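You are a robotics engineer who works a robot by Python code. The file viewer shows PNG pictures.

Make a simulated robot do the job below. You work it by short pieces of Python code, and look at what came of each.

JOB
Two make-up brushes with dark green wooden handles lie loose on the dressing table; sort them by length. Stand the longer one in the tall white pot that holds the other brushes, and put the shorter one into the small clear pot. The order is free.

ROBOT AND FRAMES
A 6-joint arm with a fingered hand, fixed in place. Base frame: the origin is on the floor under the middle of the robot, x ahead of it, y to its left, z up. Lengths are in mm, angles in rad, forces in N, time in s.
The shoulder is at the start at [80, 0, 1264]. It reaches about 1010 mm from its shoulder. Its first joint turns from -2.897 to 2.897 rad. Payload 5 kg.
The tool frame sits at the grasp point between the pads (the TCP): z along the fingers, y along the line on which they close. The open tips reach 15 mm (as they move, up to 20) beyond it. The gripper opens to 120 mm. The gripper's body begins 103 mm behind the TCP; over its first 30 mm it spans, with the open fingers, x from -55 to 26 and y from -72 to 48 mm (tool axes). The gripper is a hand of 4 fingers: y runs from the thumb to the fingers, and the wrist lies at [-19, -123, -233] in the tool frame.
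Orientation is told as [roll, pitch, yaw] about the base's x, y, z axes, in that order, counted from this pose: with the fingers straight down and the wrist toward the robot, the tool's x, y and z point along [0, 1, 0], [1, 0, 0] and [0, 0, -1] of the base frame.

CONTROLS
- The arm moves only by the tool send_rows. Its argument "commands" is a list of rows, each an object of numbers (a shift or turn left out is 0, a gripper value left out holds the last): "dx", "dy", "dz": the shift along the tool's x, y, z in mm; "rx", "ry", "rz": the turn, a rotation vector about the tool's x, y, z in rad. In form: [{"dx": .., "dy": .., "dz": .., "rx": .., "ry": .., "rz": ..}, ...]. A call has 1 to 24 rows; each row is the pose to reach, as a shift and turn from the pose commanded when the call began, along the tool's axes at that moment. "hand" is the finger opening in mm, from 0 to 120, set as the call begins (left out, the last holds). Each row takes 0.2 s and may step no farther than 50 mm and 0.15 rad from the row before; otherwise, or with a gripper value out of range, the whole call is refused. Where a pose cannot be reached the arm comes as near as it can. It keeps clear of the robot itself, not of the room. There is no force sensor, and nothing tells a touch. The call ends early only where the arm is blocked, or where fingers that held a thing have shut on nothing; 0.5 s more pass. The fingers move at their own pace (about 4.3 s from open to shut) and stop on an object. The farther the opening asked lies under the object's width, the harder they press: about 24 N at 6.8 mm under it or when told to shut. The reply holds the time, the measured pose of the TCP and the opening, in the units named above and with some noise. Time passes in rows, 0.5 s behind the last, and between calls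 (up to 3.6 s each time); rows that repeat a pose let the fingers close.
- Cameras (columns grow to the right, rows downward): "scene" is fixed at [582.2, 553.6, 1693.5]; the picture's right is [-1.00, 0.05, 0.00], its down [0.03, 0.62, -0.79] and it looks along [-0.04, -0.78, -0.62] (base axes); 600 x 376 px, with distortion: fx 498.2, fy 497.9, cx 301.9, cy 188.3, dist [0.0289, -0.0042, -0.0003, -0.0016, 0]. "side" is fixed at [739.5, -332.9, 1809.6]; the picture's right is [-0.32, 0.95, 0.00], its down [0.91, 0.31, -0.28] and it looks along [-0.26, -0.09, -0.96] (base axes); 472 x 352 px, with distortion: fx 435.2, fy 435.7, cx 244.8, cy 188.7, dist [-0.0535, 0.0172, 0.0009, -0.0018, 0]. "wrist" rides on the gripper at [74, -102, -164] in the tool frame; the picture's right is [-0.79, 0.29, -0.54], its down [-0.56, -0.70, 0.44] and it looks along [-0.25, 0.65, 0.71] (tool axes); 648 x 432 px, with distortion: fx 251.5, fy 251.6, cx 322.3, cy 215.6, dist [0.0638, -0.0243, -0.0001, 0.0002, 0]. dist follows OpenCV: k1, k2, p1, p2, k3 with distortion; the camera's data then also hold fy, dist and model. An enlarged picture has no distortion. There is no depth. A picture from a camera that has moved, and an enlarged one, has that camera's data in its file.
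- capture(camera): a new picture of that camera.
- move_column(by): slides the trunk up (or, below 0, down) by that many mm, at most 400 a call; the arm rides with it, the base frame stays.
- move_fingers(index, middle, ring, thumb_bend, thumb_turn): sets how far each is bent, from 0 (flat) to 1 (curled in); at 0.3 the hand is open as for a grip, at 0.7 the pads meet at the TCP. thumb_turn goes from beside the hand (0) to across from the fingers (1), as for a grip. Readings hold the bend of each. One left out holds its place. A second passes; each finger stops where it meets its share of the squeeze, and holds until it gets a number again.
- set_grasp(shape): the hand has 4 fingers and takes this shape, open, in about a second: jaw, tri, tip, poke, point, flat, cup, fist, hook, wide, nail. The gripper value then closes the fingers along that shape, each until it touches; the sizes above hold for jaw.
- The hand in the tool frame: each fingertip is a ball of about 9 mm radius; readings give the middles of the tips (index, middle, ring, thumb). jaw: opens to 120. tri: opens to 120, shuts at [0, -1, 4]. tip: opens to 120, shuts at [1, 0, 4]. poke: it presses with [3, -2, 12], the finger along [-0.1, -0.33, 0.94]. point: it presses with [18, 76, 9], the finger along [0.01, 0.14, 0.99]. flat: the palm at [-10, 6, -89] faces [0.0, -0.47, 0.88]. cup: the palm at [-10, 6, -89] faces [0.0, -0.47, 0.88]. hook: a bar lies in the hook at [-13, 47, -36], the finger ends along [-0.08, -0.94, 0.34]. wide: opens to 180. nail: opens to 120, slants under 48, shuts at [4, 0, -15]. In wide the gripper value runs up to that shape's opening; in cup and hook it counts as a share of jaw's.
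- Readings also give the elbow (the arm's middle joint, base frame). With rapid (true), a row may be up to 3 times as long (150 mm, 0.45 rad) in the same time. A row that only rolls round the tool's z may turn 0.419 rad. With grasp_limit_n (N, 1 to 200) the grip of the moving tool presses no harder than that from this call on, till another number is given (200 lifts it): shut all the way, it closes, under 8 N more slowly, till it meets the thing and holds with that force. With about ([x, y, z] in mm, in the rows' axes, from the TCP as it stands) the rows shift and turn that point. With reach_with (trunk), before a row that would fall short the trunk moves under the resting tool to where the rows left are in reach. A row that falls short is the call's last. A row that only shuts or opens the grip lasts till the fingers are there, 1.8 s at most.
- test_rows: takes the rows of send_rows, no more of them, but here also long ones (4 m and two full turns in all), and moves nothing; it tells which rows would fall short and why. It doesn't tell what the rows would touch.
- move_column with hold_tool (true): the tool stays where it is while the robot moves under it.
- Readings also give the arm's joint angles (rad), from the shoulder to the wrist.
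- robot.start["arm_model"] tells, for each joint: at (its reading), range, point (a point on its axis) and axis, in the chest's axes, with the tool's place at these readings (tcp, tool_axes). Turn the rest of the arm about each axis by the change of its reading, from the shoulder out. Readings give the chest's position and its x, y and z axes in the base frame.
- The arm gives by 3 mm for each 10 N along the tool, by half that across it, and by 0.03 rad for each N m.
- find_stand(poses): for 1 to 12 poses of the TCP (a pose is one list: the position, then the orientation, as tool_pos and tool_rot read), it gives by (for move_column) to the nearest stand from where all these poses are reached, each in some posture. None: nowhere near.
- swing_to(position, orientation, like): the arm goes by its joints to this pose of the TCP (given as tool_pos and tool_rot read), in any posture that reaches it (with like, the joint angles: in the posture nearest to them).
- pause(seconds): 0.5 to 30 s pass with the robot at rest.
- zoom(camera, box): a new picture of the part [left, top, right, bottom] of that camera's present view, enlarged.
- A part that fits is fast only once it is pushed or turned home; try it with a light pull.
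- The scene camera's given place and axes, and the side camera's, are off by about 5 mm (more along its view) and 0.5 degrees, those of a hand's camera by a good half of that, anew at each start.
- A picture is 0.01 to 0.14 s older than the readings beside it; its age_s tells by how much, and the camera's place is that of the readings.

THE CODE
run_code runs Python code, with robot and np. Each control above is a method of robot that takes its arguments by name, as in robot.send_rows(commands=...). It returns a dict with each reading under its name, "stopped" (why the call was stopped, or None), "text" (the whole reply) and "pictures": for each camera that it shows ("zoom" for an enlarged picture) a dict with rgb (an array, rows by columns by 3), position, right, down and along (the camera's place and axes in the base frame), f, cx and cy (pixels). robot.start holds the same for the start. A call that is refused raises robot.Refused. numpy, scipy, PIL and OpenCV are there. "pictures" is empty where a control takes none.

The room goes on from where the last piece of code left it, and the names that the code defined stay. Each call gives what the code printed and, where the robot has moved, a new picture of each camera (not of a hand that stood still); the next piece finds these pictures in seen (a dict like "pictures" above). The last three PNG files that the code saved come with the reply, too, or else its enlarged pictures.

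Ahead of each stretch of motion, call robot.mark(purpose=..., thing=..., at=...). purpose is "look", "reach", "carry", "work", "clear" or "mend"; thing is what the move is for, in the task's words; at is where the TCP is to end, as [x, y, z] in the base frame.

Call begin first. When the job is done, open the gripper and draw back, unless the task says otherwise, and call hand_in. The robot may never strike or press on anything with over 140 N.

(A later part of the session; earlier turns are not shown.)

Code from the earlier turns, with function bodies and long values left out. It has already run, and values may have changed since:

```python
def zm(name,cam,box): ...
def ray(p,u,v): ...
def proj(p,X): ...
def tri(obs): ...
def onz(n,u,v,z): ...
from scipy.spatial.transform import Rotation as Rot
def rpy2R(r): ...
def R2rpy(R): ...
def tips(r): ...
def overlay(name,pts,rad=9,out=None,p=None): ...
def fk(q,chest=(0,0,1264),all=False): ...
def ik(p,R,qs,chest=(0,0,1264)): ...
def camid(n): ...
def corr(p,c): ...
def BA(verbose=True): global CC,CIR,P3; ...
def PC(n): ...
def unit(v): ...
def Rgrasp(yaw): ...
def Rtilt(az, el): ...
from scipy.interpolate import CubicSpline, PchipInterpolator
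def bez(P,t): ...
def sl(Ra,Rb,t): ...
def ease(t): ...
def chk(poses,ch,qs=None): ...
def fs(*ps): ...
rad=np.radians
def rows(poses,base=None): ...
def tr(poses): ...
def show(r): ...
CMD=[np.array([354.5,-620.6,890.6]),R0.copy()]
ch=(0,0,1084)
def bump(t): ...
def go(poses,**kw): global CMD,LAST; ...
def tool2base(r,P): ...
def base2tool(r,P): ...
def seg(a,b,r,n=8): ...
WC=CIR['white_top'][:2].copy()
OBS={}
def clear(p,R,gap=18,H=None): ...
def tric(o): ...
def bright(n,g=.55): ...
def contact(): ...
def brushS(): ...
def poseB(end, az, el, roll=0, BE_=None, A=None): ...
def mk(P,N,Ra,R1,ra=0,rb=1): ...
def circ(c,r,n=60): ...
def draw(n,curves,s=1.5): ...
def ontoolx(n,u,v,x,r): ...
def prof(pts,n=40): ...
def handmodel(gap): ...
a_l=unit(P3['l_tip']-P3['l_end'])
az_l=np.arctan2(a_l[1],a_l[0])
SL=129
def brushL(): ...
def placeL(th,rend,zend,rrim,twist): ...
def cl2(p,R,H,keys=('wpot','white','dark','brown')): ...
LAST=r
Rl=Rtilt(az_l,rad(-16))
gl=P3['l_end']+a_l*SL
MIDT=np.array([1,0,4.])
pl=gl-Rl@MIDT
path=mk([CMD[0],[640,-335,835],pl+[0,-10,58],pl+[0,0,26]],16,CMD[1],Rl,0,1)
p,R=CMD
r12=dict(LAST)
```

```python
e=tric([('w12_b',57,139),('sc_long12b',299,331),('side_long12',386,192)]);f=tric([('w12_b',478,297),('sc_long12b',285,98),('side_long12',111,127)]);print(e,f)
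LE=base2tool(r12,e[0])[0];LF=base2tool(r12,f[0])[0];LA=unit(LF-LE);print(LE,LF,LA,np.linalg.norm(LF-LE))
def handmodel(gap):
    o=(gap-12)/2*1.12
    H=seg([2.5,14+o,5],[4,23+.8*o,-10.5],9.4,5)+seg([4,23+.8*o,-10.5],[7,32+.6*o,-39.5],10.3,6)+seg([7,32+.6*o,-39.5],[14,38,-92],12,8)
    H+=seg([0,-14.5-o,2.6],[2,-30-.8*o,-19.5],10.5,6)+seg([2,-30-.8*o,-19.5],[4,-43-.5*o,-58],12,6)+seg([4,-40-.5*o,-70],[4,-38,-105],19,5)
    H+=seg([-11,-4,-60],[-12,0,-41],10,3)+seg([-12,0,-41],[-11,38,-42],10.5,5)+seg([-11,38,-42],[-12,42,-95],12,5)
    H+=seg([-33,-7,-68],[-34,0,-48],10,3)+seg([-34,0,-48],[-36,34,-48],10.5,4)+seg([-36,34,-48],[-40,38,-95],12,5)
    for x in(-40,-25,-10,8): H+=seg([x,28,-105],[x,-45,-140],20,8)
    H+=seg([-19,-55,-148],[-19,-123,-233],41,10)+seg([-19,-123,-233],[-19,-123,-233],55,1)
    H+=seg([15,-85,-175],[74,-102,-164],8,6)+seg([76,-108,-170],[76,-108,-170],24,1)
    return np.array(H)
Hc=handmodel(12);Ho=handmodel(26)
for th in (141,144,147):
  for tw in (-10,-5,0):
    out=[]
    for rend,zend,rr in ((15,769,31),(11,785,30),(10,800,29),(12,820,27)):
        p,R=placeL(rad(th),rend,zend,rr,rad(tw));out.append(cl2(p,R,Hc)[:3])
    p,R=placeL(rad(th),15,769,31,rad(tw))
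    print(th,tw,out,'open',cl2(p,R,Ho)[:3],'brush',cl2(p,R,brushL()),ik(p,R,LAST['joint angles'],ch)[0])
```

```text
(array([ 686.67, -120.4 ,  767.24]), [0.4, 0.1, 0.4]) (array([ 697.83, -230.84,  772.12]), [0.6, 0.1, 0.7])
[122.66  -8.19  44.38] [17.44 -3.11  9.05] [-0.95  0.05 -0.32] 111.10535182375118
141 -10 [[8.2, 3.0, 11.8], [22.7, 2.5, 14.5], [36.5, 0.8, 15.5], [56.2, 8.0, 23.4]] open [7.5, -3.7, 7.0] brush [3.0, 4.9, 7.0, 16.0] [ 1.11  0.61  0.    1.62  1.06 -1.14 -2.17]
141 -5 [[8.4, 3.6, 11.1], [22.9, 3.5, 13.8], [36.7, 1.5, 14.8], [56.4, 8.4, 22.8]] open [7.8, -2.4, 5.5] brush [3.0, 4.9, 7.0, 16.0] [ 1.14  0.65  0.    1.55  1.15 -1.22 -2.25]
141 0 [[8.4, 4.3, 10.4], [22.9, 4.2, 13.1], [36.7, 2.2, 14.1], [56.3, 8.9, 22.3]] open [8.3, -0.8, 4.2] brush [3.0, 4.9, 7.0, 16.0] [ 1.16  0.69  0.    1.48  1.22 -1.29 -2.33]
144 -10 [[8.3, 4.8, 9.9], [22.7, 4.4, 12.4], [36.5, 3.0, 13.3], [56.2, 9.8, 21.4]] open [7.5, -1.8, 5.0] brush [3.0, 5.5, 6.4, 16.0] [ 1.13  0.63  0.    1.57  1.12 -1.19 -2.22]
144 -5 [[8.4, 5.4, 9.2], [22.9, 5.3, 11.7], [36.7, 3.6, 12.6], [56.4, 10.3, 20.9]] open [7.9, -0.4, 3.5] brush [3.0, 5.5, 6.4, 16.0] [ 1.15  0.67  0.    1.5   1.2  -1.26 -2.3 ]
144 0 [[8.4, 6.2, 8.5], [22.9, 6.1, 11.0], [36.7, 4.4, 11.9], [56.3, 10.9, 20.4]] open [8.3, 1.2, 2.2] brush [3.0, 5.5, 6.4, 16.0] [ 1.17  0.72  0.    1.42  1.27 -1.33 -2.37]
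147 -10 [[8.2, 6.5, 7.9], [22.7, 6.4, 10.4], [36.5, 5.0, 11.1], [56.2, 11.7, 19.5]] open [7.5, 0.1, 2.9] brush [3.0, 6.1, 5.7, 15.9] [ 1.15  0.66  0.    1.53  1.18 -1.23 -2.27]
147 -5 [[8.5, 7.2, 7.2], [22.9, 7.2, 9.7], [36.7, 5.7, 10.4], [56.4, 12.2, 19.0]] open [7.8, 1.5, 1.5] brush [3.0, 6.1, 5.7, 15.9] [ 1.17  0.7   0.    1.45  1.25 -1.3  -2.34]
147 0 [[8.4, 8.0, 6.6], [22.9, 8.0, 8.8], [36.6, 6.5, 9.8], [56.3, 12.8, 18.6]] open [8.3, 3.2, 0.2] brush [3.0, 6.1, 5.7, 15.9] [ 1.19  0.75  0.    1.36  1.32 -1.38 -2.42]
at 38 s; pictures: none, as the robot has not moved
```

```python
TH=rad(147);TW=rad(-5);uL=np.array([np.cos(TH),np.sin(TH),0]);W0=np.r_[WC,0]
p1,R1=poseB(W0+uL*27+[0,0,894],TH-np.pi,rad(95),TW,LE,LA)
pa,Ra=CMD
path=mk([pa,pa+[0,0,150],[590,-400,1060],p1+uL*45+[0,0,45],p1],24,Ra,R1,.1,.97)
q=LAST['joint angles'];pp=pa;Rp=Ra
for p,R in path:
    c=clear(p,R,12);b=clear(p,R,H=brushL());q,e=ik(p,R,q,ch);J=fk(q,ch,True)[2]
    print(p.round(),round(np.linalg.norm(p-pp)),round(np.linalg.norm(Rot.from_matrix(R@Rp.T).as_rotvec()),3),min(c,key=c.get),min(c.values()),min(b,key=b.get),min(b.values()),(p+R@LE).round(),q,round(e,1));pp=p;Rp=R
print(tr(path)['text'])
```

```text
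[ 701. -250.  778.] 3 0.0 table 4.1 table 3.1 [ 686. -121.  769.] [ 0.59  0.78  0.    1.45  0.58 -1.76 -0.3 ] 0.0
[ 701. -250.  785.] 8 0.0 table 11.6 table 10.6 [ 686. -121.  776.] [ 0.6   0.79  0.    1.45  0.58 -1.77 -0.3 ] 0.0
[ 700. -251.  797.] 12 0.004 table 23.5 table 22.6 [ 685. -122.  788.] [ 0.6   0.8   0.    1.46  0.58 -1.79 -0.29] 0.0
[ 698. -254.  813.] 16 0.025 table 39.3 table 36.0 [ 682. -125.  801.] [ 0.6   0.82  0.    1.48  0.58 -1.82 -0.29] 0.0
[ 695. -258.  832.] 20 0.046 table 58.1 table 49.8 [ 677. -130.  814.] [ 0.6   0.83  0.    1.52  0.58 -1.84 -0.31] 0.0
[ 690. -265.  853.] 23 0.064 table 78.8 table 63.8 [ 670. -138.  828.] [ 0.61  0.85  0.    1.56  0.57 -1.87 -0.34] 0.0
[ 684. -275.  875.] 25 0.08 table 100.8 table 77.6 [ 661. -150.  842.] [ 0.62  0.87  0.    1.61  0.57 -1.89 -0.38] 0.0
[ 675. -288.  898.] 28 0.093 table 123.3 table 90.4 [ 650. -167.  854.] [ 0.64  0.89  0.    1.65  0.57 -1.91 -0.44] 0.0
[ 665. -303.  921.] 29 0.105 table 145.6 table 102.2 [ 638. -188.  865.] [ 0.66  0.9   0.    1.7   0.57 -1.93 -0.52] 0.0
[ 654. -322.  943.] 31 0.113 table 167.1 table 112.6 [ 626. -213.  875.] [ 0.69  0.92  0.    1.75  0.58 -1.93 -0.6 ] 0.0
[ 642. -342.  963.] 32 0.12 table 187.4 table 121.7 [ 613. -242.  884.] [ 0.73  0.93  0.    1.79  0.61 -1.93 -0.7 ] 0.0
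[ 629. -365.  982.] 32 0.124 white 176.3 table 129.6 [ 601. -274.  892.] [ 0.78  0.93  0.    1.82  0.64 -1.91 -0.8 ] 0.0
[ 616. -389.  999.] 32 0.126 white 157.1 table 136.3 [ 590. -309.  898.] [ 0.83  0.94  0.    1.84  0.68 -1.88 -0.91] 0.0
[ 603. -414. 1013.] 32 0.126 white 140.3 table 142.1 [ 580. -346.  904.] [ 0.88  0.93  0.    1.86  0.74 -1.83 -1.03] 0.0
[ 591. -439. 1025.] 31 0.123 white 126.6 white 131.8 [ 571. -384.  908.] [ 0.94  0.93  0.    1.85  0.79 -1.78 -1.15] 0.0
[ 580. -465. 1035.] 29 0.118 white 116.4 white 110.1 [ 565. -422.  912.] [ 1.    0.92  0.    1.84  0.86 -1.72 -1.28] 0.0
[ 571. -490. 1041.] 28 0.111 white 109.7 white 86.2 [ 560. -459.  914.] [ 1.05  0.92  0.    1.8   0.92 -1.67 -1.42] 0.0
[ 563. -514. 1045.] 25 0.101 white 105.8 white 61.9 [ 558. -494.  915.] [ 1.09  0.91  0.    1.76  0.99 -1.61 -1.55] 0.0
[ 558. -536. 1045.] 23 0.089 white 102.1 white 40.8 [ 558. -526.  915.] [ 1.13  0.91  0.    1.71  1.05 -1.56 -1.69] 0.0
[ 556. -555. 1042.] 20 0.075 white 95.8 white 26.9 [ 560. -553.  912.] [ 1.15  0.91  0.    1.65  1.1  -1.52 -1.81] 0.0
[ 557. -570. 1037.] 16 0.058 white 88.9 white 21.7 [ 564. -574.  907.] [ 1.17  0.91  0.    1.59  1.13 -1.48 -1.92] 0.0
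[ 561. -580. 1031.] 12 0.039 white 81.6 white 20.8 [ 570. -587.  901.] [ 1.17  0.9   0.    1.55  1.16 -1.46 -2.  ] 0.0
[ 565. -584. 1026.] 7 0.018 white 76.1 white 20.1 [ 575. -593.  896.] [ 1.17  0.9   0.    1.53  1.17 -1.44 -2.04] 0.0
[ 566. -585. 1024.] 3 0.001 white 74.0 white 19.7 [ 577. -595.  894.] [ 1.17  0.9   0.    1.52  1.17 -1.44 -2.05] 0.0
every row is in reach
fingertips at the last pose, as now bent (base frame): [[578.0, -576.0, 1020.0], [514.0, -552.0, 1050.0], [509.0, -553.0, 1073.0], [560.0, -599.0, 1022.0]]
at 38 s; pictures: scene, wrist, side
```

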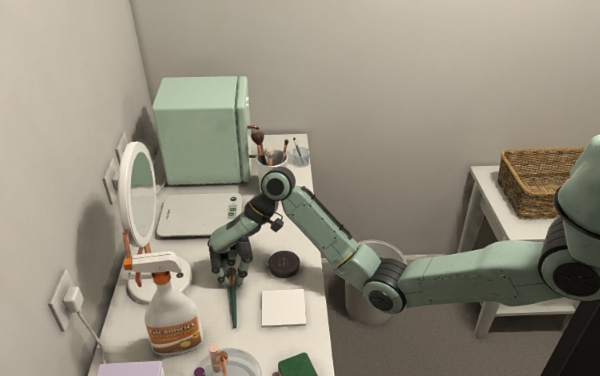

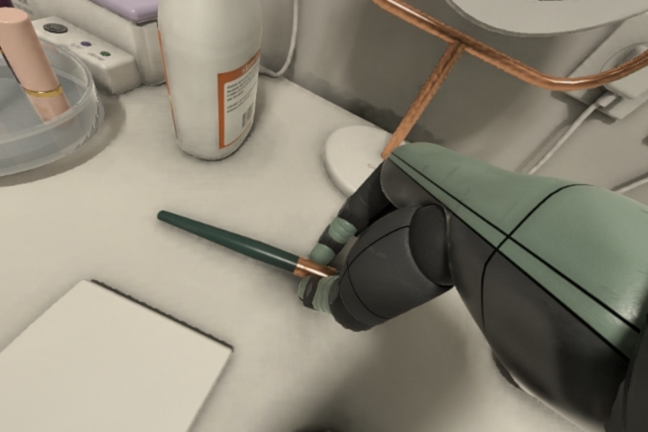

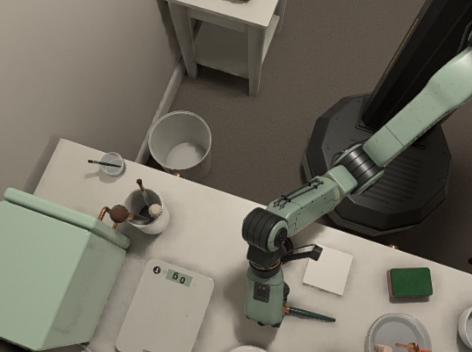

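```python
path=mk([pa,pa+[0,0,150],[585,-400,1040],p1+uL*60+[0,0,22],p1],24,Ra,R1,.1,.97)
print([min(clear(p,R,H=brushL()).values()) for p,R in path])
assert tr(path)['text'].startswith('every')
pf,Rf=placeL(TH,14,769,31.5,TW)
robot.mark(purpose='carry',thing='longer make-up brush',at=[float(v) for v in pf])
go(path);print(tool2base(LAST,[LE,LF]))
zm('w13','wrist',[80,130,350,330]);zm('sc13','scene',[225,90,335,180]);zm('side13','side',[95,165,195,240]);
for n in('w13','sc13','side13'): print(n,proj(PC(n),tool2base(LAST,[LE,LF])))
```

```text
[3.0, 10.4, 22.2, 35.3, 48.7, 62.2, 75.1, 87.0, 97.5, 106.5, 114.0, 120.2, 125.3, 129.7, 126.8, 106.6, 85.5, 64.0, 45.2, 31.8, 22.7, 18.7, 19.8, 19.7]
{'stopped': None, 'time': 43.0, 'tool_pos': [566.6, -586.0, 1024.0], 'tool_rot': [-1.333, -0.056, 0.911], 'finger_gap': 12.8, 'shape': 'tip', 'bend': [0.66, 1.0, 1.0, 0.65, 1.0], 'fingertips': [[2.4, 13.0, 4.9], [-11.2, -2.9, -68.1], [-32.6, -4.8, -77.5], [0.3, -15.6, 2.9]], 'joint angles': [1.169, 0.901, 0.0, 1.518, 1.171, -1.436, -2.047], 'elbow': [213.6, -315.9, 863.0], "joints allow a turn about the tool's z of": [1.571, -1.222], 'trunk travel left (down, up)': [-363.0, 477.0], 'chest position': [0.2, -0.7, 1083.9]}
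cmd [ 566.3  -584.85 1023.9 ] [-1.33 -0.05  0.91] err [ 0.3  -1.15  0.1 ] [ 0.16 -0.06 -0.05]
[[ 577.29 -595.45  894.09]
 [ 569.05 -590.48 1004.77]]
w13 (436, 648, 3) {'position': array([ 364.1, -558.2,  984.8]), 'right': array([-0.12,  0.4 ,  0.91]), 'down': array([ 0.  , -0.92,  0.4 ]), 'along': array([0.99, 0.05, 0.11]), 'f': 554.7, 'cx': 551.2, 'cy': 187.1, 'age_s': 0.043}
sc13 (377, 600, 3) {'position': array([ 582.2,  553.6, 1693.5]), 'right': array([-1.  ,  0.05,  0.  ]), 'down': array([ 0.03,  0.62, -0.79]), 'along': array([-0.04, -0.78, -0.62]), 'f': 2087.1, 'cx': 391.4, 'cy': 411.3, 'age_s': 0.066}
side13 (351, 472, 3) {'position': array([ 739.5, -332.9, 1809.6]), 'right': array([-0.32,  0.95,  0.  ]), 'down': array([ 0.91,  0.31, -0.28]), 'along': array([-0.26, -0.09, -0.96]), 'f': 2029.1, 'cx': 702.9, 'cy': 111.0, 'age_s': 0.065}
w13 [[205.39 185.2 ]
 [497.56 294.66]]
sc13 [[298.13 273.51]
 [307.92 133.95]]
side13 [[263.81 154.23]
 [228.31  71.07]]
at 43 s; pictures: scene, wrist, side, w13.png, sc13.png, side13.png
```

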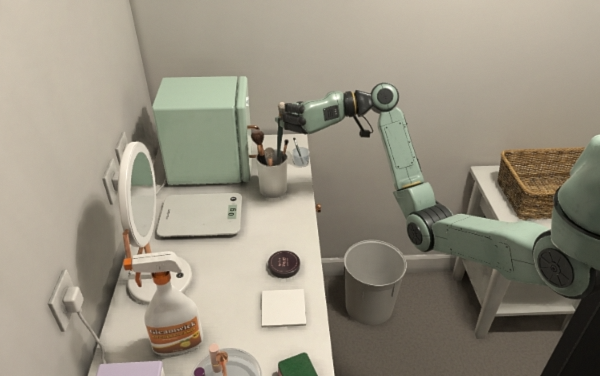

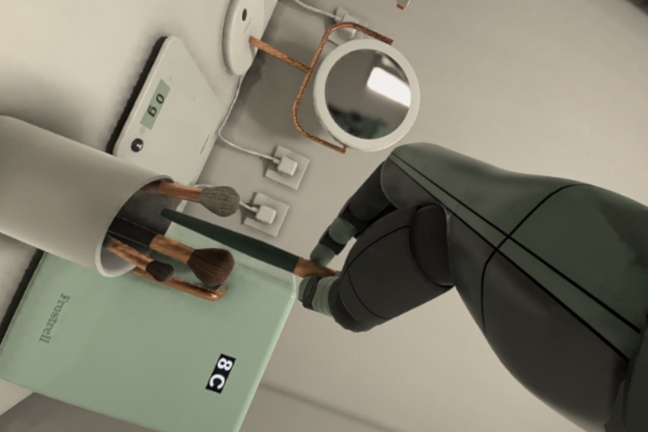

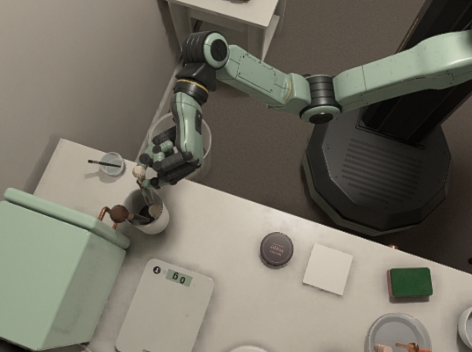

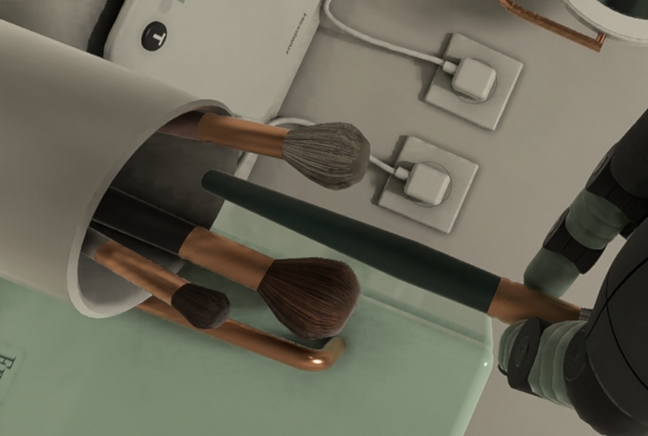

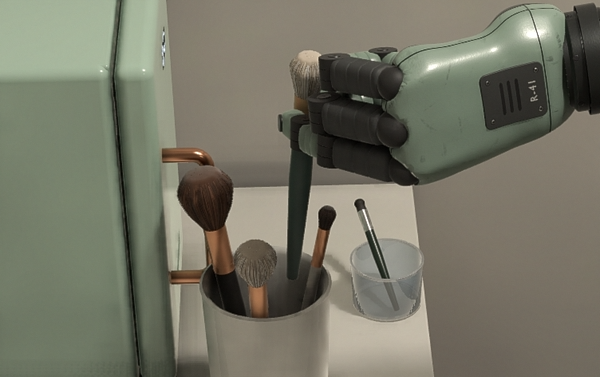

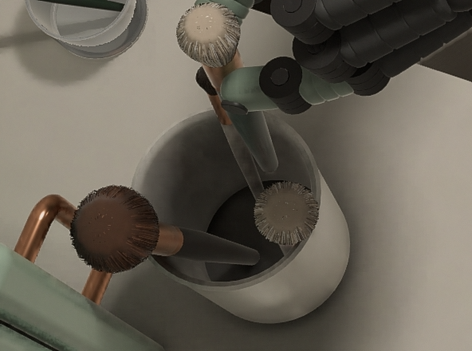

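```python
e=tric([('w13',204,179),('sc13',292,277),('side13',270,166)]);f=tric([('w13',494,297),('sc13',303,136)]);print(e,f)
hd=tric([('sc13',308,68),('side13',207,33)]);print('head',hd)
print('white',tric([('w13',340,155),('sc13',255,260),('side13',286,213)]),P3['white'],'dark',tric([('w13',210,309),('sc13',327,215)]),P3['dark'])
LE=base2tool(LAST,e[0])[0];LA=unit(base2tool(LAST,hd[0])[0]-LE);print(LE,LA,LE+LA*111,base2tool(LAST,f[0]),LE+LA*128)
keys=np.array([[894,np.linalg.norm(e[0][:2]-WC),95],[860,18,97],[820,13.5,100],[790,13,101],[769,14.5,99.0]])
fr=PchipInterpolator(keys[::-1,0],keys[::-1,1:])
th0=np.arctan2(*(e[0][:2]-WC)[::-1]);print(np.degrees(th0),keys[0])
N=14;path=[]
off=CMD[0]-np.array(LAST['tool_pos'])
def ins(z):
    r_,el=fr(z);return poseB(W0+uL*r_+[0,0,z],TH-np.pi,rad(el),TW,LE,LA)
p0_,R0_=ins(894);dp=CMD[0]-p0_;dR=Rot.from_matrix(CMD[1]@R0_.T).as_rotvec();print(dp,np.degrees(dR))
for i in range(1,N+1):
    t=ease(i/N);z=894+(769-894)*t;p,R=ins(z);w=1-ease(t*2)
    path.append((p+dp*w,Rot.from_rotvec(dR*w).as_matrix()@R))
for p,R in path: print(p.round(1),(p+R@LE).round(1),cl2(p,R,Hc),cl2(p,R,brushL()),clear(p,R,12)['table'],clear(p,R,12)['short'])
print(tr(path)['text'])
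draw('w13',[circ(CIR['white_top'],CIR['white_top'][3]),OBS['white'][:,:3],OBS['dark'][:,:3],tool2base(LAST,brushL()[:,:3])])
draw('side13',[circ(CIR['white_top'],CIR['white_top'][3]),OBS['white'][:,:3],OBS['dark'][:,:3],tool2base(LAST,brushL()[:,:3]),circ([WC[0],WC[1],765],37)])
```

```text
(array([ 581.11, -593.14,  891.73]), [1.2, 1.2, 1.8]) (array([ 572.11, -591.85, 1003.53]), [0.8, 0.8])
head (array([ 568.09, -588.44, 1053.36]), [0.2, 0.2])
white (array([ 604.96, -567.53,  924.96]), [0.7, 0.3, 0.7]) [ 604.86 -566.12  926.86] dark (array([ 556.86, -627.43,  919.74]), [0.3, 0.3]) [ 556.88 -624.01  921.94]
[124.79  -4.15  46.55] [-0.95  0.03 -0.31] [19.44 -0.88 11.74] [[17.92 -2.39 12.52]] [ 3.31 -0.38  6.41]
138.58479608349256 [894.    24.52  95.  ]
[ 0.92  1.56 -2.32] [ 0.9  -0.35  0.09]
[ 566.5 -585.  1022.1] [ 581.  -592.6  889.8] [132.0, 72.3, 83.1, 84.4] [18.6, 15.7, 25.3, 43.6] 249.8 265.0
[ 566.9 -585.3 1016.9] [ 581.9 -593.3  884.8] [126.9, 67.3, 78.1, 80.4] [16.4, 15.5, 24.3, 41.4] 244.7 261.0
[ 567.3 -585.8 1009.2] [ 583.1 -594.6  877.2] [119.2, 60.0, 70.6, 74.8] [14.9, 15.5, 22.8, 38.1] 237.0 254.9
[ 567.5 -586.4  999.5] [ 584.3 -596.4  867.7] [109.6, 50.9, 61.2, 68.3] [15.4, 15.3, 20.5, 34.2] 227.3 247.3
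[ 567.3 -586.8  988.2] [ 585.4 -598.4  856.7] [98.3, 40.7, 50.5, 61.9] [15.5, 13.9, 17.8, 30.2] 216.0 238.6
[ 566.6 -587.   975.6] [ 586.4 -600.3  844.5] [85.8, 30.0, 38.9, 56.5] [14.7, 12.6, 14.9, 26.7] 203.3 229.1
[ 565.8 -586.7  962.1] [ 587.6 -601.6  831.5] [72.4, 19.7, 27.3, 53.0] [12.9, 11.2, 12.5, 23.4] 188.4 219.2
[ 564.9 -586.1  948.4] [ 588.2 -602.   818.2] [58.7, 11.3, 17.1, 51.7] [10.1, 9.5, 10.5, 21.0] 173.7 209.4
[ 564.1 -585.5  935.4] [ 588.5 -602.2  805.4] [45.7, 7.0, 10.4, 52.6] [6.9, 8.0, 8.6, 19.1] 159.9 200.2
[ 563.6 -585.2  923.6] [ 588.6 -602.3  793.8] [33.9, 7.3, 8.7, 54.8] [4.0, 6.8, 7.1, 17.3] 147.7 191.8
[ 563.8 -585.4  913.6] [ 588.5 -602.2  783.8] [24.0, 10.1, 9.6, 55.8] [2.5, 6.1, 6.1, 16.2] 138.1 184.8
[ 564.8 -586.1  906.2] [ 587.9 -601.9  775.9] [16.7, 11.8, 9.0, 53.1] [2.2, 5.8, 5.6, 15.7] 131.6 179.4
[ 565.7 -586.6  901.4] [ 587.5 -601.6  770.8] [11.9, 11.5, 8.2, 51.0] [2.3, 5.9, 5.6, 15.5] 127.8 176.0
[ 566.1 -586.9  899.7] [ 587.3 -601.5  769. ] [10.2, 11.0, 7.9, 50.2] [2.3, 5.8, 5.5, 15.5] 126.4 174.8
every row is in reach
fingertips at the last pose, as now bent (base frame): [[578.0, -579.0, 897.0], [512.0, -550.0, 921.0], [506.0, -549.0, 944.0], [559.0, -601.0, 898.0]]
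at 43 s; pictures: scene, wrist, side, w13.png, side13.png
```

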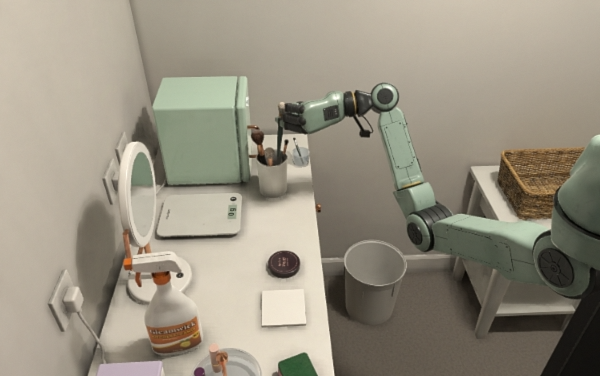

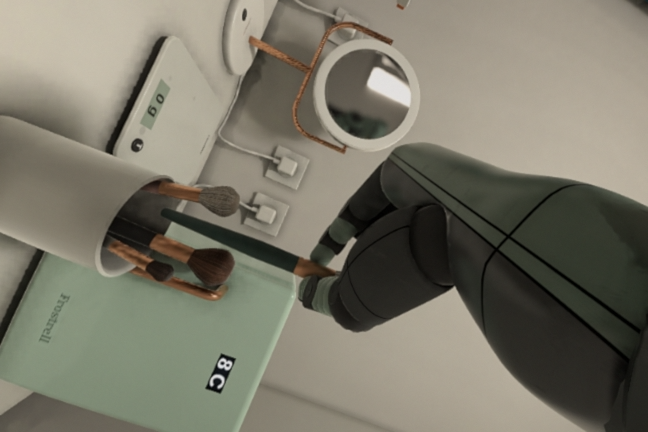

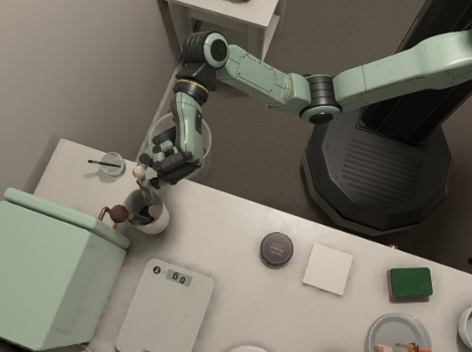

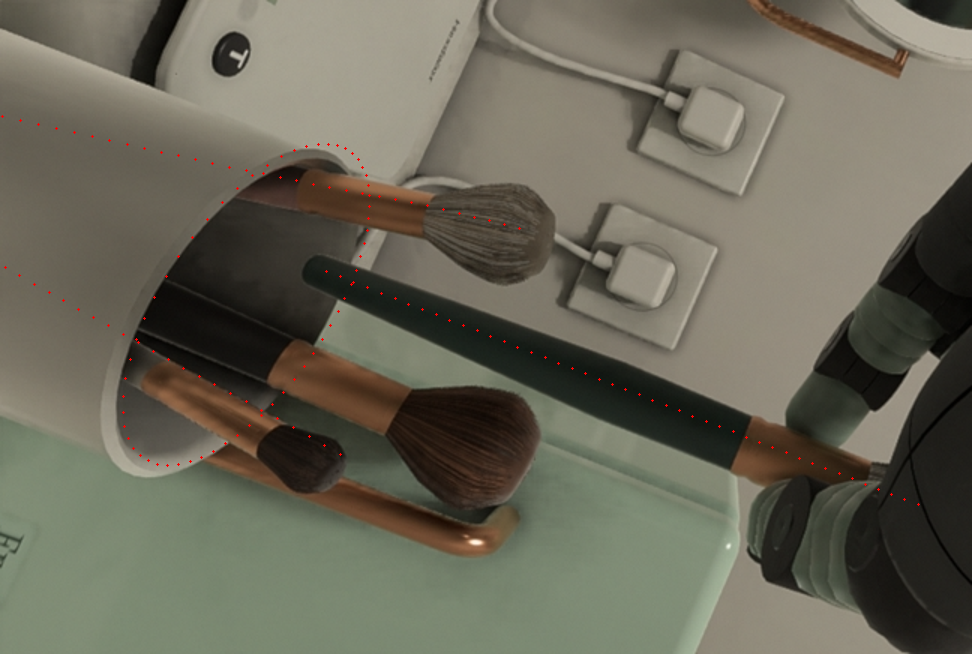

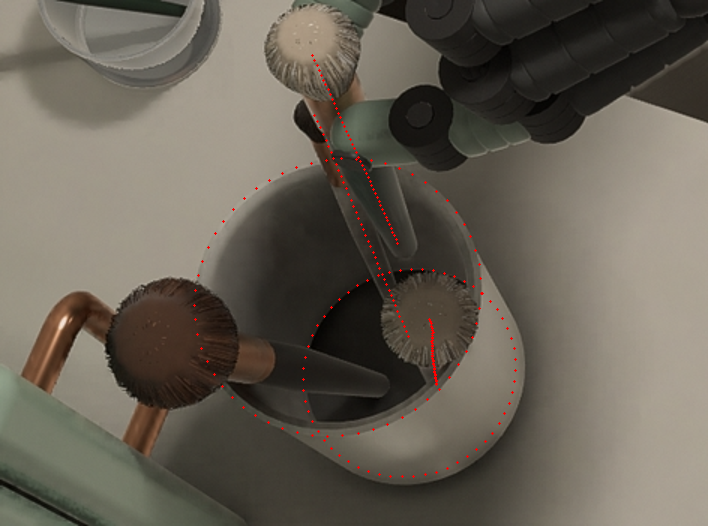

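```python
e2=tric([('sc13',292,277),('side13',270,166)]);print(e2)
LE=base2tool(LAST,(e2[0]+e[0])/2)[0];LA=unit(base2tool(LAST,hd[0])[0]-LE)
keys=np.array([[893,25,95],[860,18,97],[820,13.5,99.7],[790,13,100.5],[769,14.5,98.6]]);fr=PchipInterpolator(keys[::-1,0],keys[::-1,1:])
p0_,R0_=ins(893);dp=CMD[0]-p0_;dR=Rot.from_matrix(CMD[1]@R0_.T).as_rotvec();path=[]
for i in range(1,N+1):
    t=ease(i/N);z=893+(769-893)*t;p,R=ins(z);w=1-ease(t*2)
    path.append((p+dp*w,Rot.from_rotvec(dR*w).as_matrix()@R))
m=[(min(cl2(p,R,Hc)),min(cl2(p,R,brushL()))) for p,R in path];print(m)
assert min(a for a,b in m)>5 and min(b for a,b in m)>2
go(path);print(tool2base(LAST,[LE,LE+LA*111]))
zm('w14','wrist',[200,170,400,370]);zm('sc14','scene',[235,120,325,200]);zm('side14','side',[105,170,195,240]);bright('w14',.7);bright('sc14',.7);bright('side14',.6)
```

```text
(array([ 581.63, -590.4 ,  894.95]), [0.1, 0.1])
[(72.3, 14.8), (67.3, 14.7), (59.7, 14.8), (50.1, 14.7), (39.4, 13.5), (28.3, 12.4), (18.0, 11.1), (10.0, 9.4), (6.2, 7.4), (7.1, 4.7), (8.8, 3.3), (7.9, 3.0), (7.2, 3.0), (6.9, 3.0)]
{'stopped': None, 'time': 46.3, 'tool_pos': [566.7, -588.7, 897.8], 'tool_rot': [-1.404, -0.031, 0.914], 'finger_gap': 12.8, 'shape': 'tip', 'bend': [0.66, 1.0, 1.0, 0.65, 1.0], 'fingertips': [[2.4, 13.0, 4.9], [-11.2, -2.9, -68.1], [-32.6, -4.8, -77.5], [0.3, -15.6, 2.9]], 'joint angles': [1.171, 0.698, 0.0, 1.456, 1.248, -1.307, -2.367], 'elbow': [192.1, -265.1, 796.0], "joints allow a turn about the tool's z of": [1.92, -1.047], 'trunk travel left (down, up)': [-363.0, 477.0], 'chest position': [0.1, -0.7, 1083.9]}
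cmd [ 566.99 -587.73  898.31] [-1.4  -0.03  0.91] err [-0.29 -0.97 -0.51] [-0.13  0.14  0.13]
[[ 586.78 -602.69  768.48]
 [ 573.1  -593.42  878.24]]
w14 (436, 648, 3) {'position': array([ 368.3, -563. ,  849.7]), 'right': array([-0.16,  0.45,  0.88]), 'down': array([-0.02, -0.89,  0.46]), 'along': array([0.99, 0.06, 0.15]), 'f': 557.6, 'cx': 372.0, 'cy': 100.8, 'age_s': 0.045}
sc14 (377, 600, 3) {'position': array([ 582.2,  553.6, 1693.5]), 'right': array([-1.  ,  0.05,  0.  ]), 'down': array([ 0.03,  0.62, -0.79]), 'along': array([-0.04, -0.78, -0.62]), 'f': 2343.3, 'cx': 402.7, 'cy': 321.3, 'age_s': 0.101}
side14 (351, 472, 3) {'position': array([ 739.5, -332.9, 1809.6]), 'right': array([-0.32,  0.95,  0.  ]), 'down': array([ 0.91,  0.31, -0.28]), 'along': array([-0.26, -0.09, -0.96]), 'f': 2174.5, 'cx': 711.0, 'cy': 93.7, 'age_s': 0.1}
at 46 s; pictures: scene, wrist, side, w14.png, sc14.png, side14.png
```

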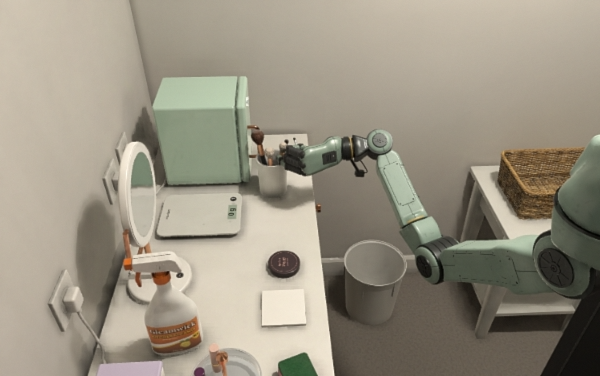

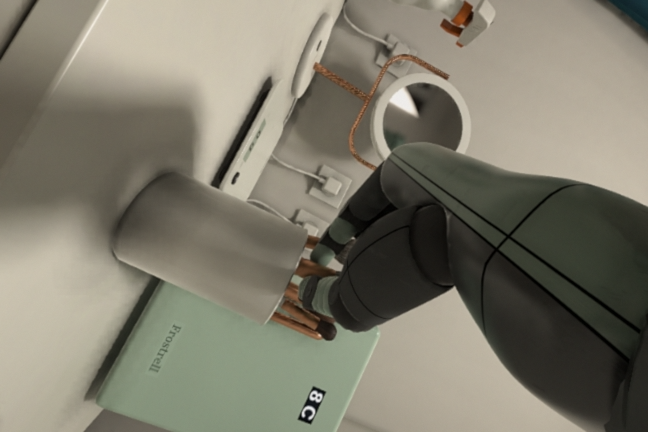

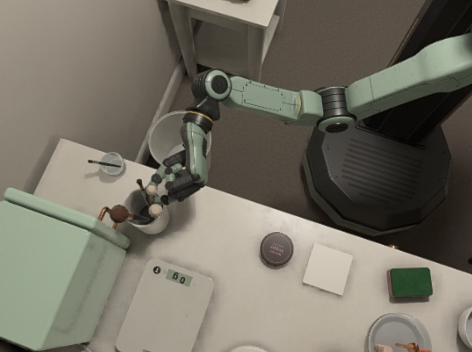

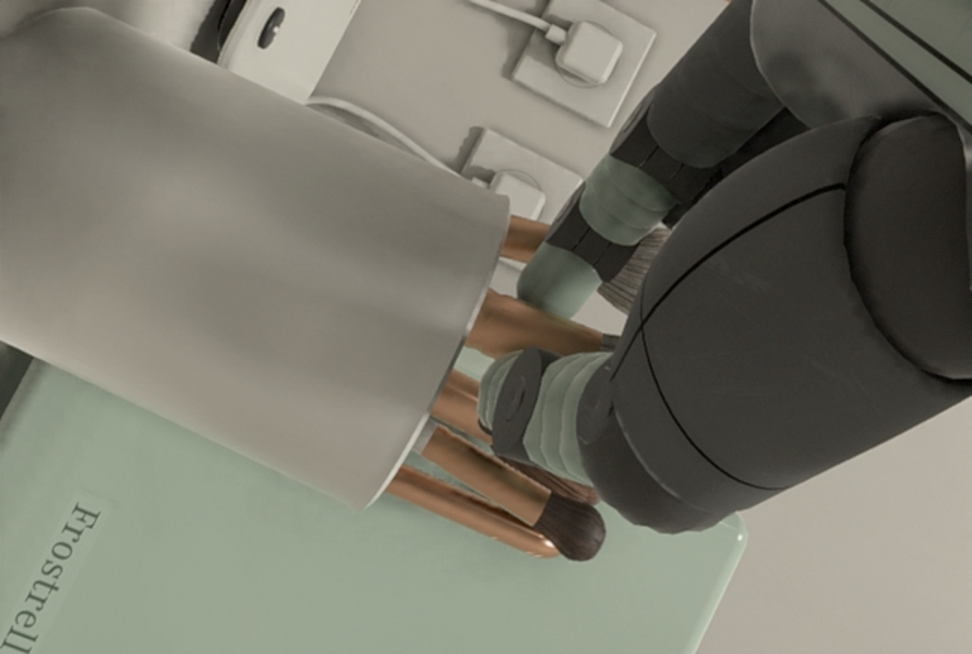

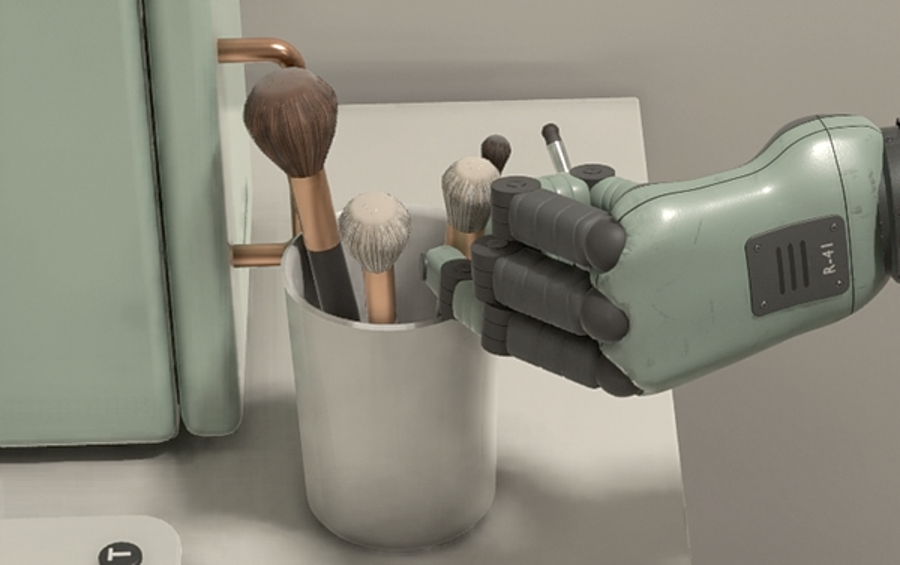

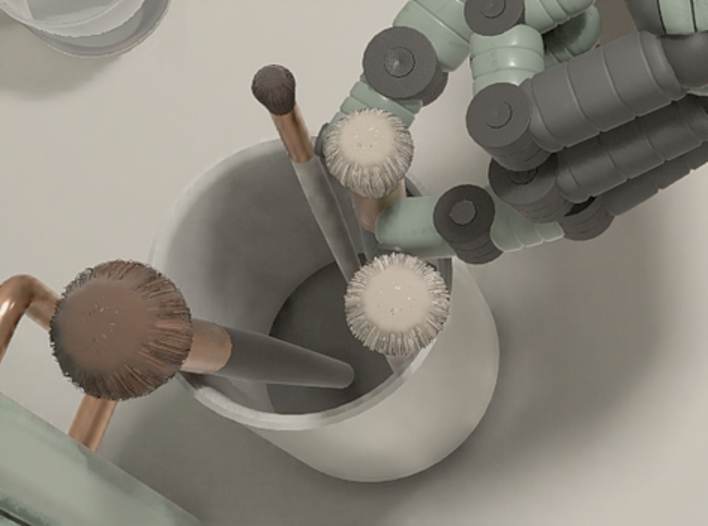

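```python
p,R=CMD;back=-R[:,2];pend=p+back*130+[0,0,15]
robot.mark(purpose='clear',thing='longer make-up brush',at=[float(v) for v in pend])
go([tuple(CMD)]*2,hand=23)
zm('w15','wrist',[200,170,400,370]);zm('side15','side',[105,170,195,240]);bright('w15',.7);bright('side15',.6)
```

```text
{'stopped': None, 'time': 48.2, 'tool_pos': [566.7, -588.7, 897.9], 'tool_rot': [-1.404, -0.031, 0.914], 'finger_gap': 23.2, 'shape': 'tip', 'bend': [0.61, 0.93, 0.95, 0.62, 1.0], 'fingertips': [[1.2, 21.3, 5.1], [-11.7, -3.3, -56.0], [-33.2, -9.2, -65.4], [0.2, -21.3, 3.0]], 'joint angles': [1.171, 0.698, 0.0, 1.457, 1.246, -1.309, -2.367], 'elbow': [192.1, -265.1, 796.0], "joints allow a turn about the tool's z of": [1.92, -1.047], 'trunk travel left (down, up)': [-363.0, 477.0], 'chest position': [0.1, -0.6, 1083.9]}
cmd [ 566.99 -587.73  898.31] [-1.4  -0.03  0.91] err [-0.29 -0.97 -0.41] [-0.13  0.14  0.13]
w15 (436, 648, 3) {'position': array([ 368.3, -562.9,  849.8]), 'right': array([-0.16,  0.45,  0.88]), 'down': array([-0.02, -0.89,  0.46]), 'along': array([0.99, 0.06, 0.15]), 'f': 557.6, 'cx': 372.0, 'cy': 100.8, 'age_s': 0.036}
side15 (351, 472, 3) {'position': array([ 739.5, -332.9, 1809.6]), 'right': array([-0.32,  0.95,  0.  ]), 'down': array([ 0.91,  0.31, -0.28]), 'along': array([-0.26, -0.09, -0.96]), 'f': 2174.5, 'cx': 711.0, 'cy': 93.7, 'age_s': 0.057}
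at 48 s; pictures: scene, wrist, side, w15.png, side15.png
```

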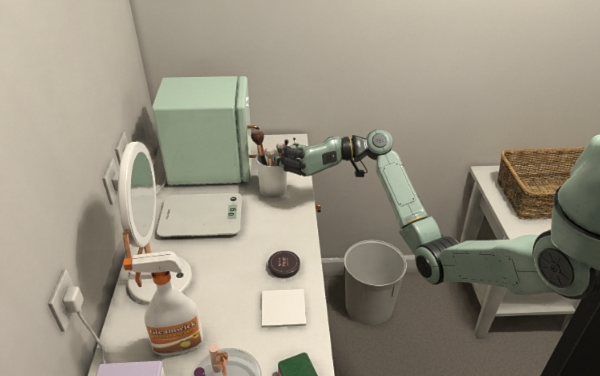

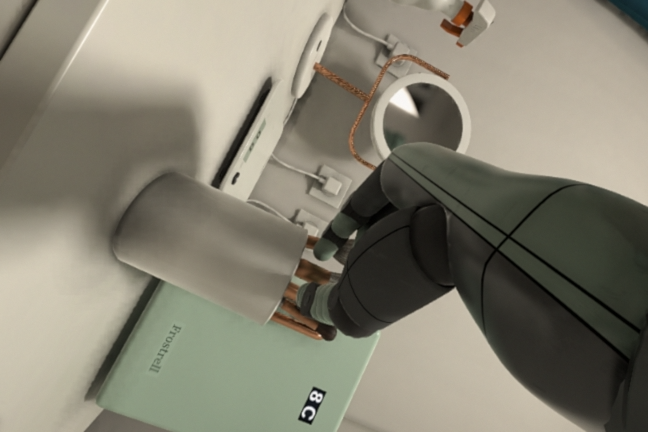

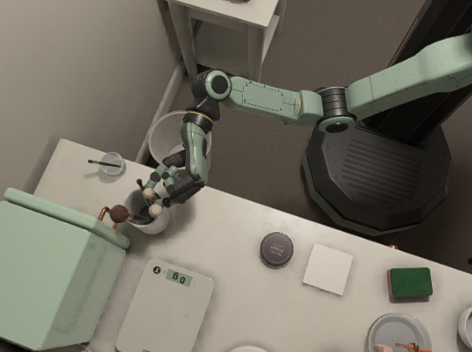

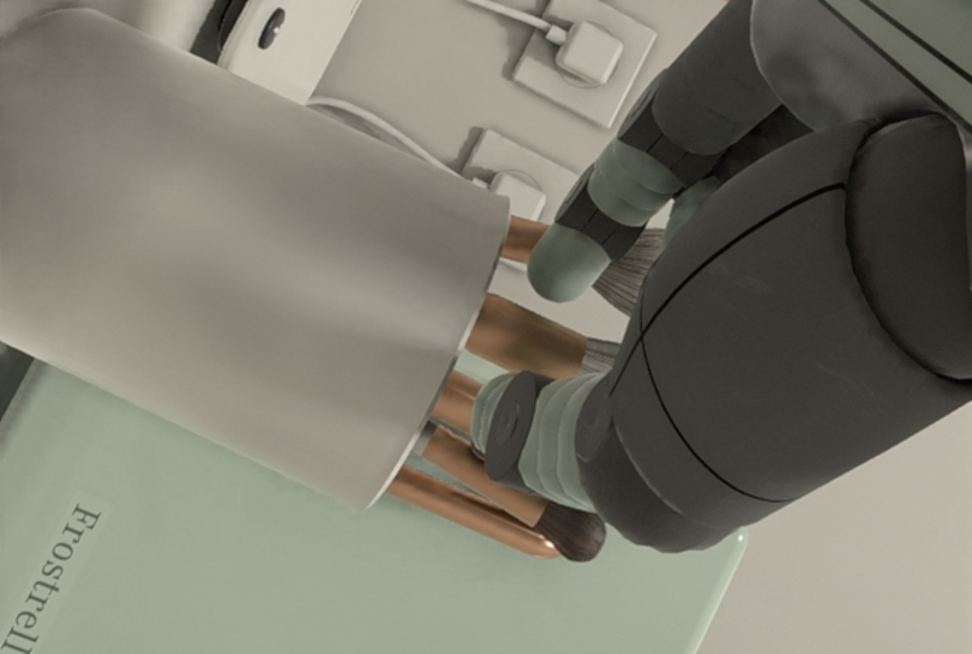

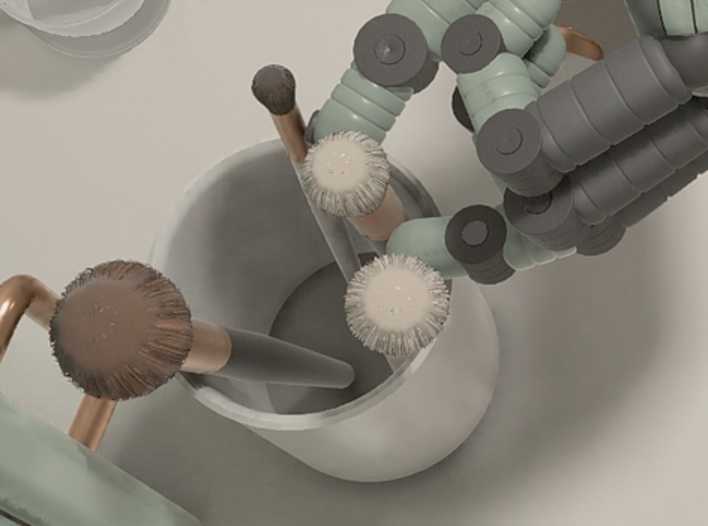

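```python
go([(p+back*d,R) for d in (4,14,30,48)])
p_=CMD[0].copy()
path=[(p_+(pend-p_)*np.sin(np.pi/2*i/10),R) for i in range(1,11)]
print(tr(path)['text'],clear(pend,R,120))
go(path,hand=90)
zm('w16','wrist',[200,100,420,300]);zm('sc16','scene',[225,118,335,203]);zm('side16','side',[78,140,195,245]);bright('w16',.8);bright('sc16',.8);bright('side16',.7)
```

```text
{'stopped': None, 'time': 49.5, 'tool_pos': [528.6, -560.9, 904.1], 'tool_rot': [-1.402, -0.031, 0.914], 'finger_gap': 23.2, 'shape': 'tip', 'bend': [0.61, 0.93, 0.95, 0.62, 1.0], 'fingertips': [[1.2, 21.3, 5.1], [-11.7, -3.3, -56.0], [-33.2, -9.2, -65.4], [0.2, -21.3, 3.0]], 'joint angles': [1.215, 0.616, 0.0, 1.637, 1.251, -1.372, -2.281], 'elbow': [174.1, -250.2, 773.7], "joints allow a turn about the tool's z of": [1.745, -1.222], 'trunk travel left (down, up)': [-363.0, 477.0], 'chest position': [0.1, -0.6, 1083.9]}
cmd [ 529.4  -558.96  906.25] [-1.4  -0.03  0.91] err [-0.8  -1.94 -2.15] [-0.06  0.23  0.13]
every row is in reach
fingertips at the last pose, as now bent (base frame): [[482.0, -496.0, 933.0], [420.0, -481.0, 956.0], [413.0, -482.0, 978.0], [455.0, -528.0, 933.0]] {'wpot': 135.3, 'cpot': 206.4, 'white': 120.3, 'brown': 186.9, 'dark': 128.8, 'handle': 216.8, 'fridge': 219.7, 'short': 229.9, 'table': 164.7}
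{'stopped': None, 'time': 51.7, 'tool_pos': [465.3, -510.8, 934.9], 'tool_rot': [-1.404, -0.031, 0.914], 'finger_gap': 91.2, 'shape': 'tip', 'bend': [0.4, 0.93, 0.95, 0.41, 0.99], 'fingertips': [[0.3, 53.7, 4.0], [-12.1, -3.7, -55.3], [-33.2, -9.2, -65.4], [-1.2, -55.1, 4.3]], 'joint angles': [1.302, 0.532, 0.0, 1.909, 1.292, -1.487, -2.119], 'elbow': [145.0, -230.1, 753.5], "joints allow a turn about the tool's z of": [1.745, -1.222], 'trunk travel left (down, up)': [-363.0, 477.0], 'chest position': [0.1, -0.6, 1083.9]}
cmd [ 465.18 -509.81  934.82] [-1.4  -0.03  0.91] err [ 0.12 -0.99  0.08] [-0.13  0.14  0.13]
w16 (436, 648, 3) {'position': array([ 265.5, -484.3,  887. ]), 'right': array([-0.16,  0.45,  0.88]), 'down': array([-0.02, -0.89,  0.46]), 'along': array([0.99, 0.06, 0.15]), 'f': 554.2, 'cx': 350.2, 'cy': 251.4, 'age_s': 0.019}
sc16 (377, 600, 3) {'position': array([ 582.2,  553.6, 1693.5]), 'right': array([-1.  ,  0.05,  0.  ]), 'down': array([ 0.03,  0.62, -0.79]), 'along': array([-0.04, -0.78, -0.62]), 'f': 2206.8, 'cx': 396.7, 'cy': 311.4, 'age_s': 0.075}
side16 (351, 472, 3) {'position': array([ 739.5, -332.9, 1809.6]), 'right': array([-0.32,  0.95,  0.  ]), 'down': array([ 0.91,  0.31, -0.28]), 'along': array([-0.26, -0.09, -0.96]), 'f': 1446.0, 'cx': 597.6, 'cy': 162.9, 'age_s': 0.074}
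at 52 s; pictures: scene, wrist, side, w16.png, sc16.png, side16.png
```

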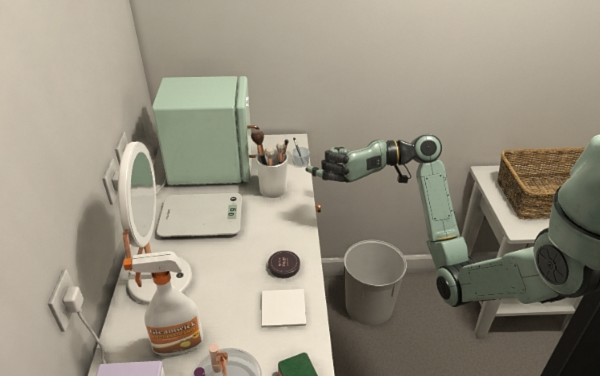

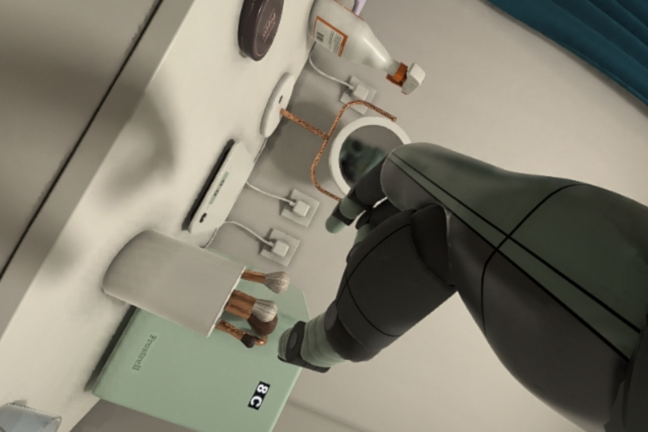

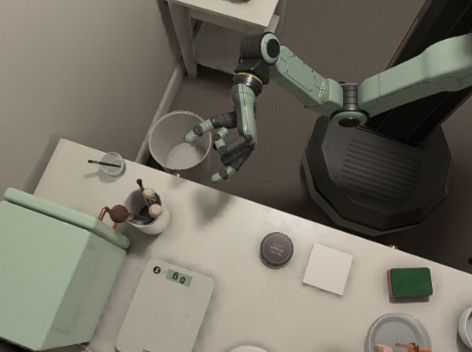

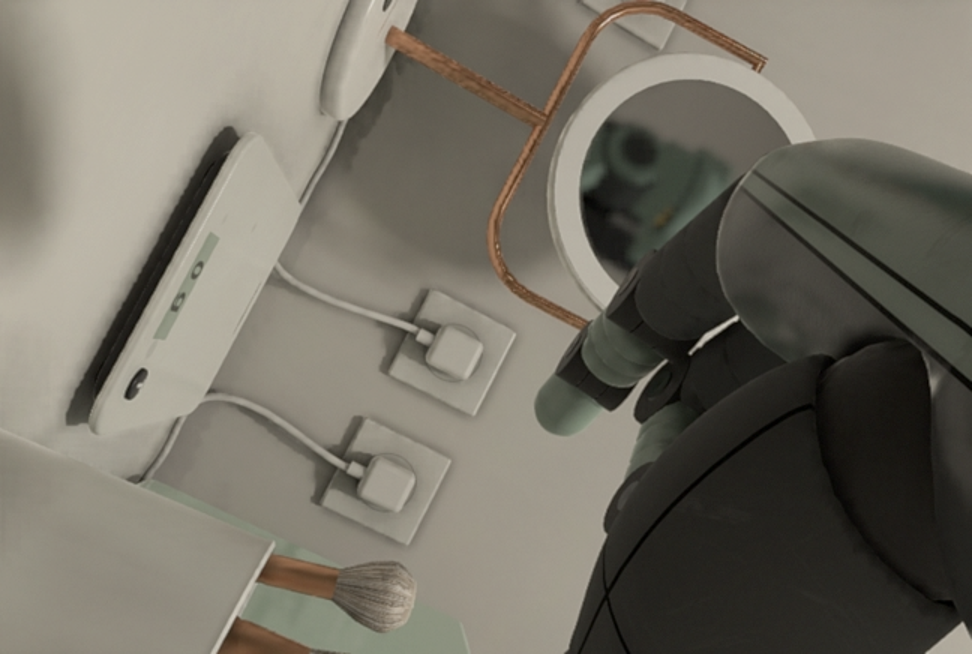

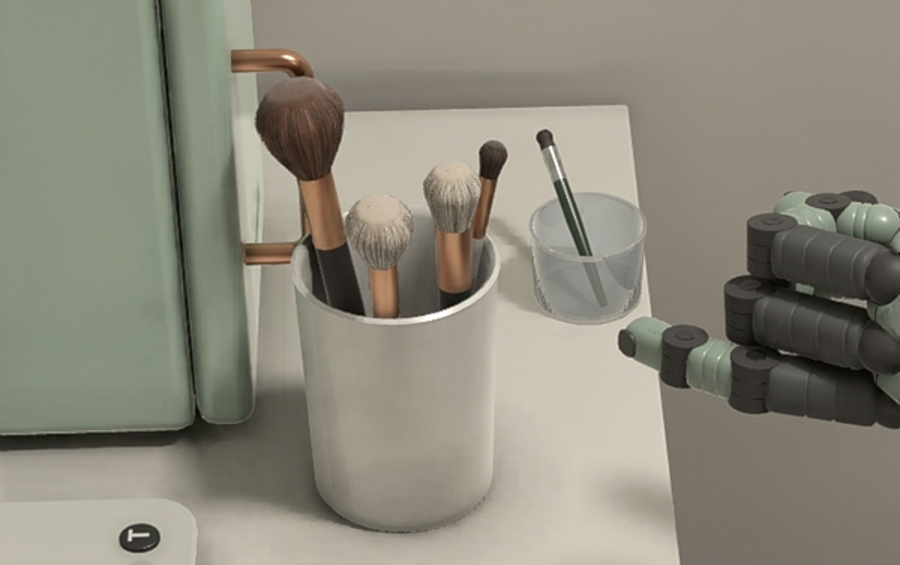

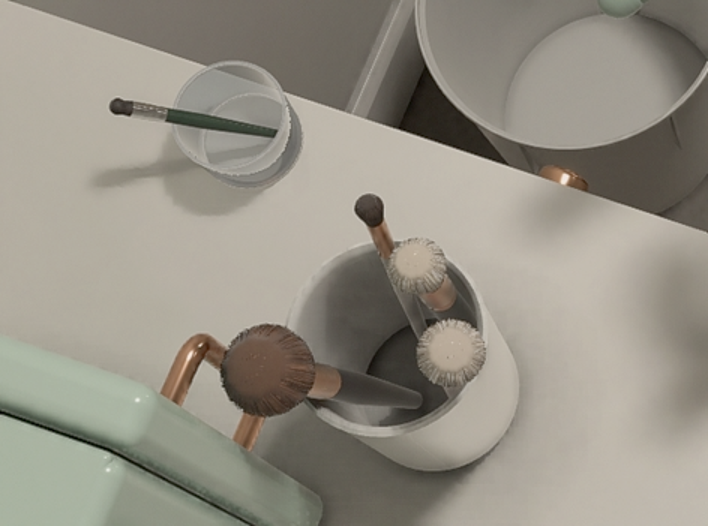

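```python
zm('w17','wrist',[190,250,320,360]);zm('sc17','scene',[245,128,320,178]);zm('side17','side',[112,172,182,230]);
print('head',tric([('sc16',451/1.5,186/1.5),('side16',418/1.5,265/1.5)]),'ferrule base',tric([('sc16',456/1.5,286/1.5),('side16',440/1.5,296/1.5)]))
print('head just after release',onz(PC('side15'),346/1.5,173/1.5,930),'now',onz(PC('side16'),418/1.5,265/1.5,930))
print('short head',tric([('sc_clear2',238,70),('side_clear2',98,177)]),tric([('sc16',544/1.5,137/1.5),('side16',119/1.5,106/1.5)]))
bright('w17',.7);bright('sc17',.7);bright('side17',.55)
```

```text
w17 (436, 648, 3) {'position': array([ 265.5, -484.3,  887. ]), 'right': array([-0.16,  0.45,  0.88]), 'down': array([-0.02, -0.89,  0.46]), 'along': array([0.99, 0.06, 0.15]), 'f': 1016.6, 'cx': 591.7, 'cy': -137.1, 'age_s': 0.019}
sc17 (377, 600, 3) {'position': array([ 582.2,  553.6, 1693.5]), 'right': array([-1.  ,  0.05,  0.  ]), 'down': array([ 0.03,  0.62, -0.79]), 'along': array([-0.04, -0.78, -0.62]), 'f': 3750.7, 'cx': 445.5, 'cy': 454.1, 'age_s': 0.075}
side17 (351, 472, 3) {'position': array([ 739.5, -332.9, 1809.6]), 'right': array([-0.32,  0.95,  0.  ]), 'down': array([ 0.91,  0.31, -0.28]), 'along': array([-0.26, -0.09, -0.96]), 'f': 2626.5, 'cx': 827.6, 'cy': 101.1, 'age_s': 0.074}
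head (array([ 574.68, -593.54,  927.16]), [0.5, 0.5]) ferrule base (array([ 574.15, -594.65,  875.26]), [0.2, 0.2])
head just after release [ 575.2  -592.91  930.  ] now [ 574.73 -592.78  930.  ]
short head (array([ 527.97, -791.61,  821.83]), [0.2, 0.2]) (array([ 528.04, -790.7 ,  822.89]), [0.4, 0.4])
at 52 s; pictures: w17.png, sc17.png, side17.png
```

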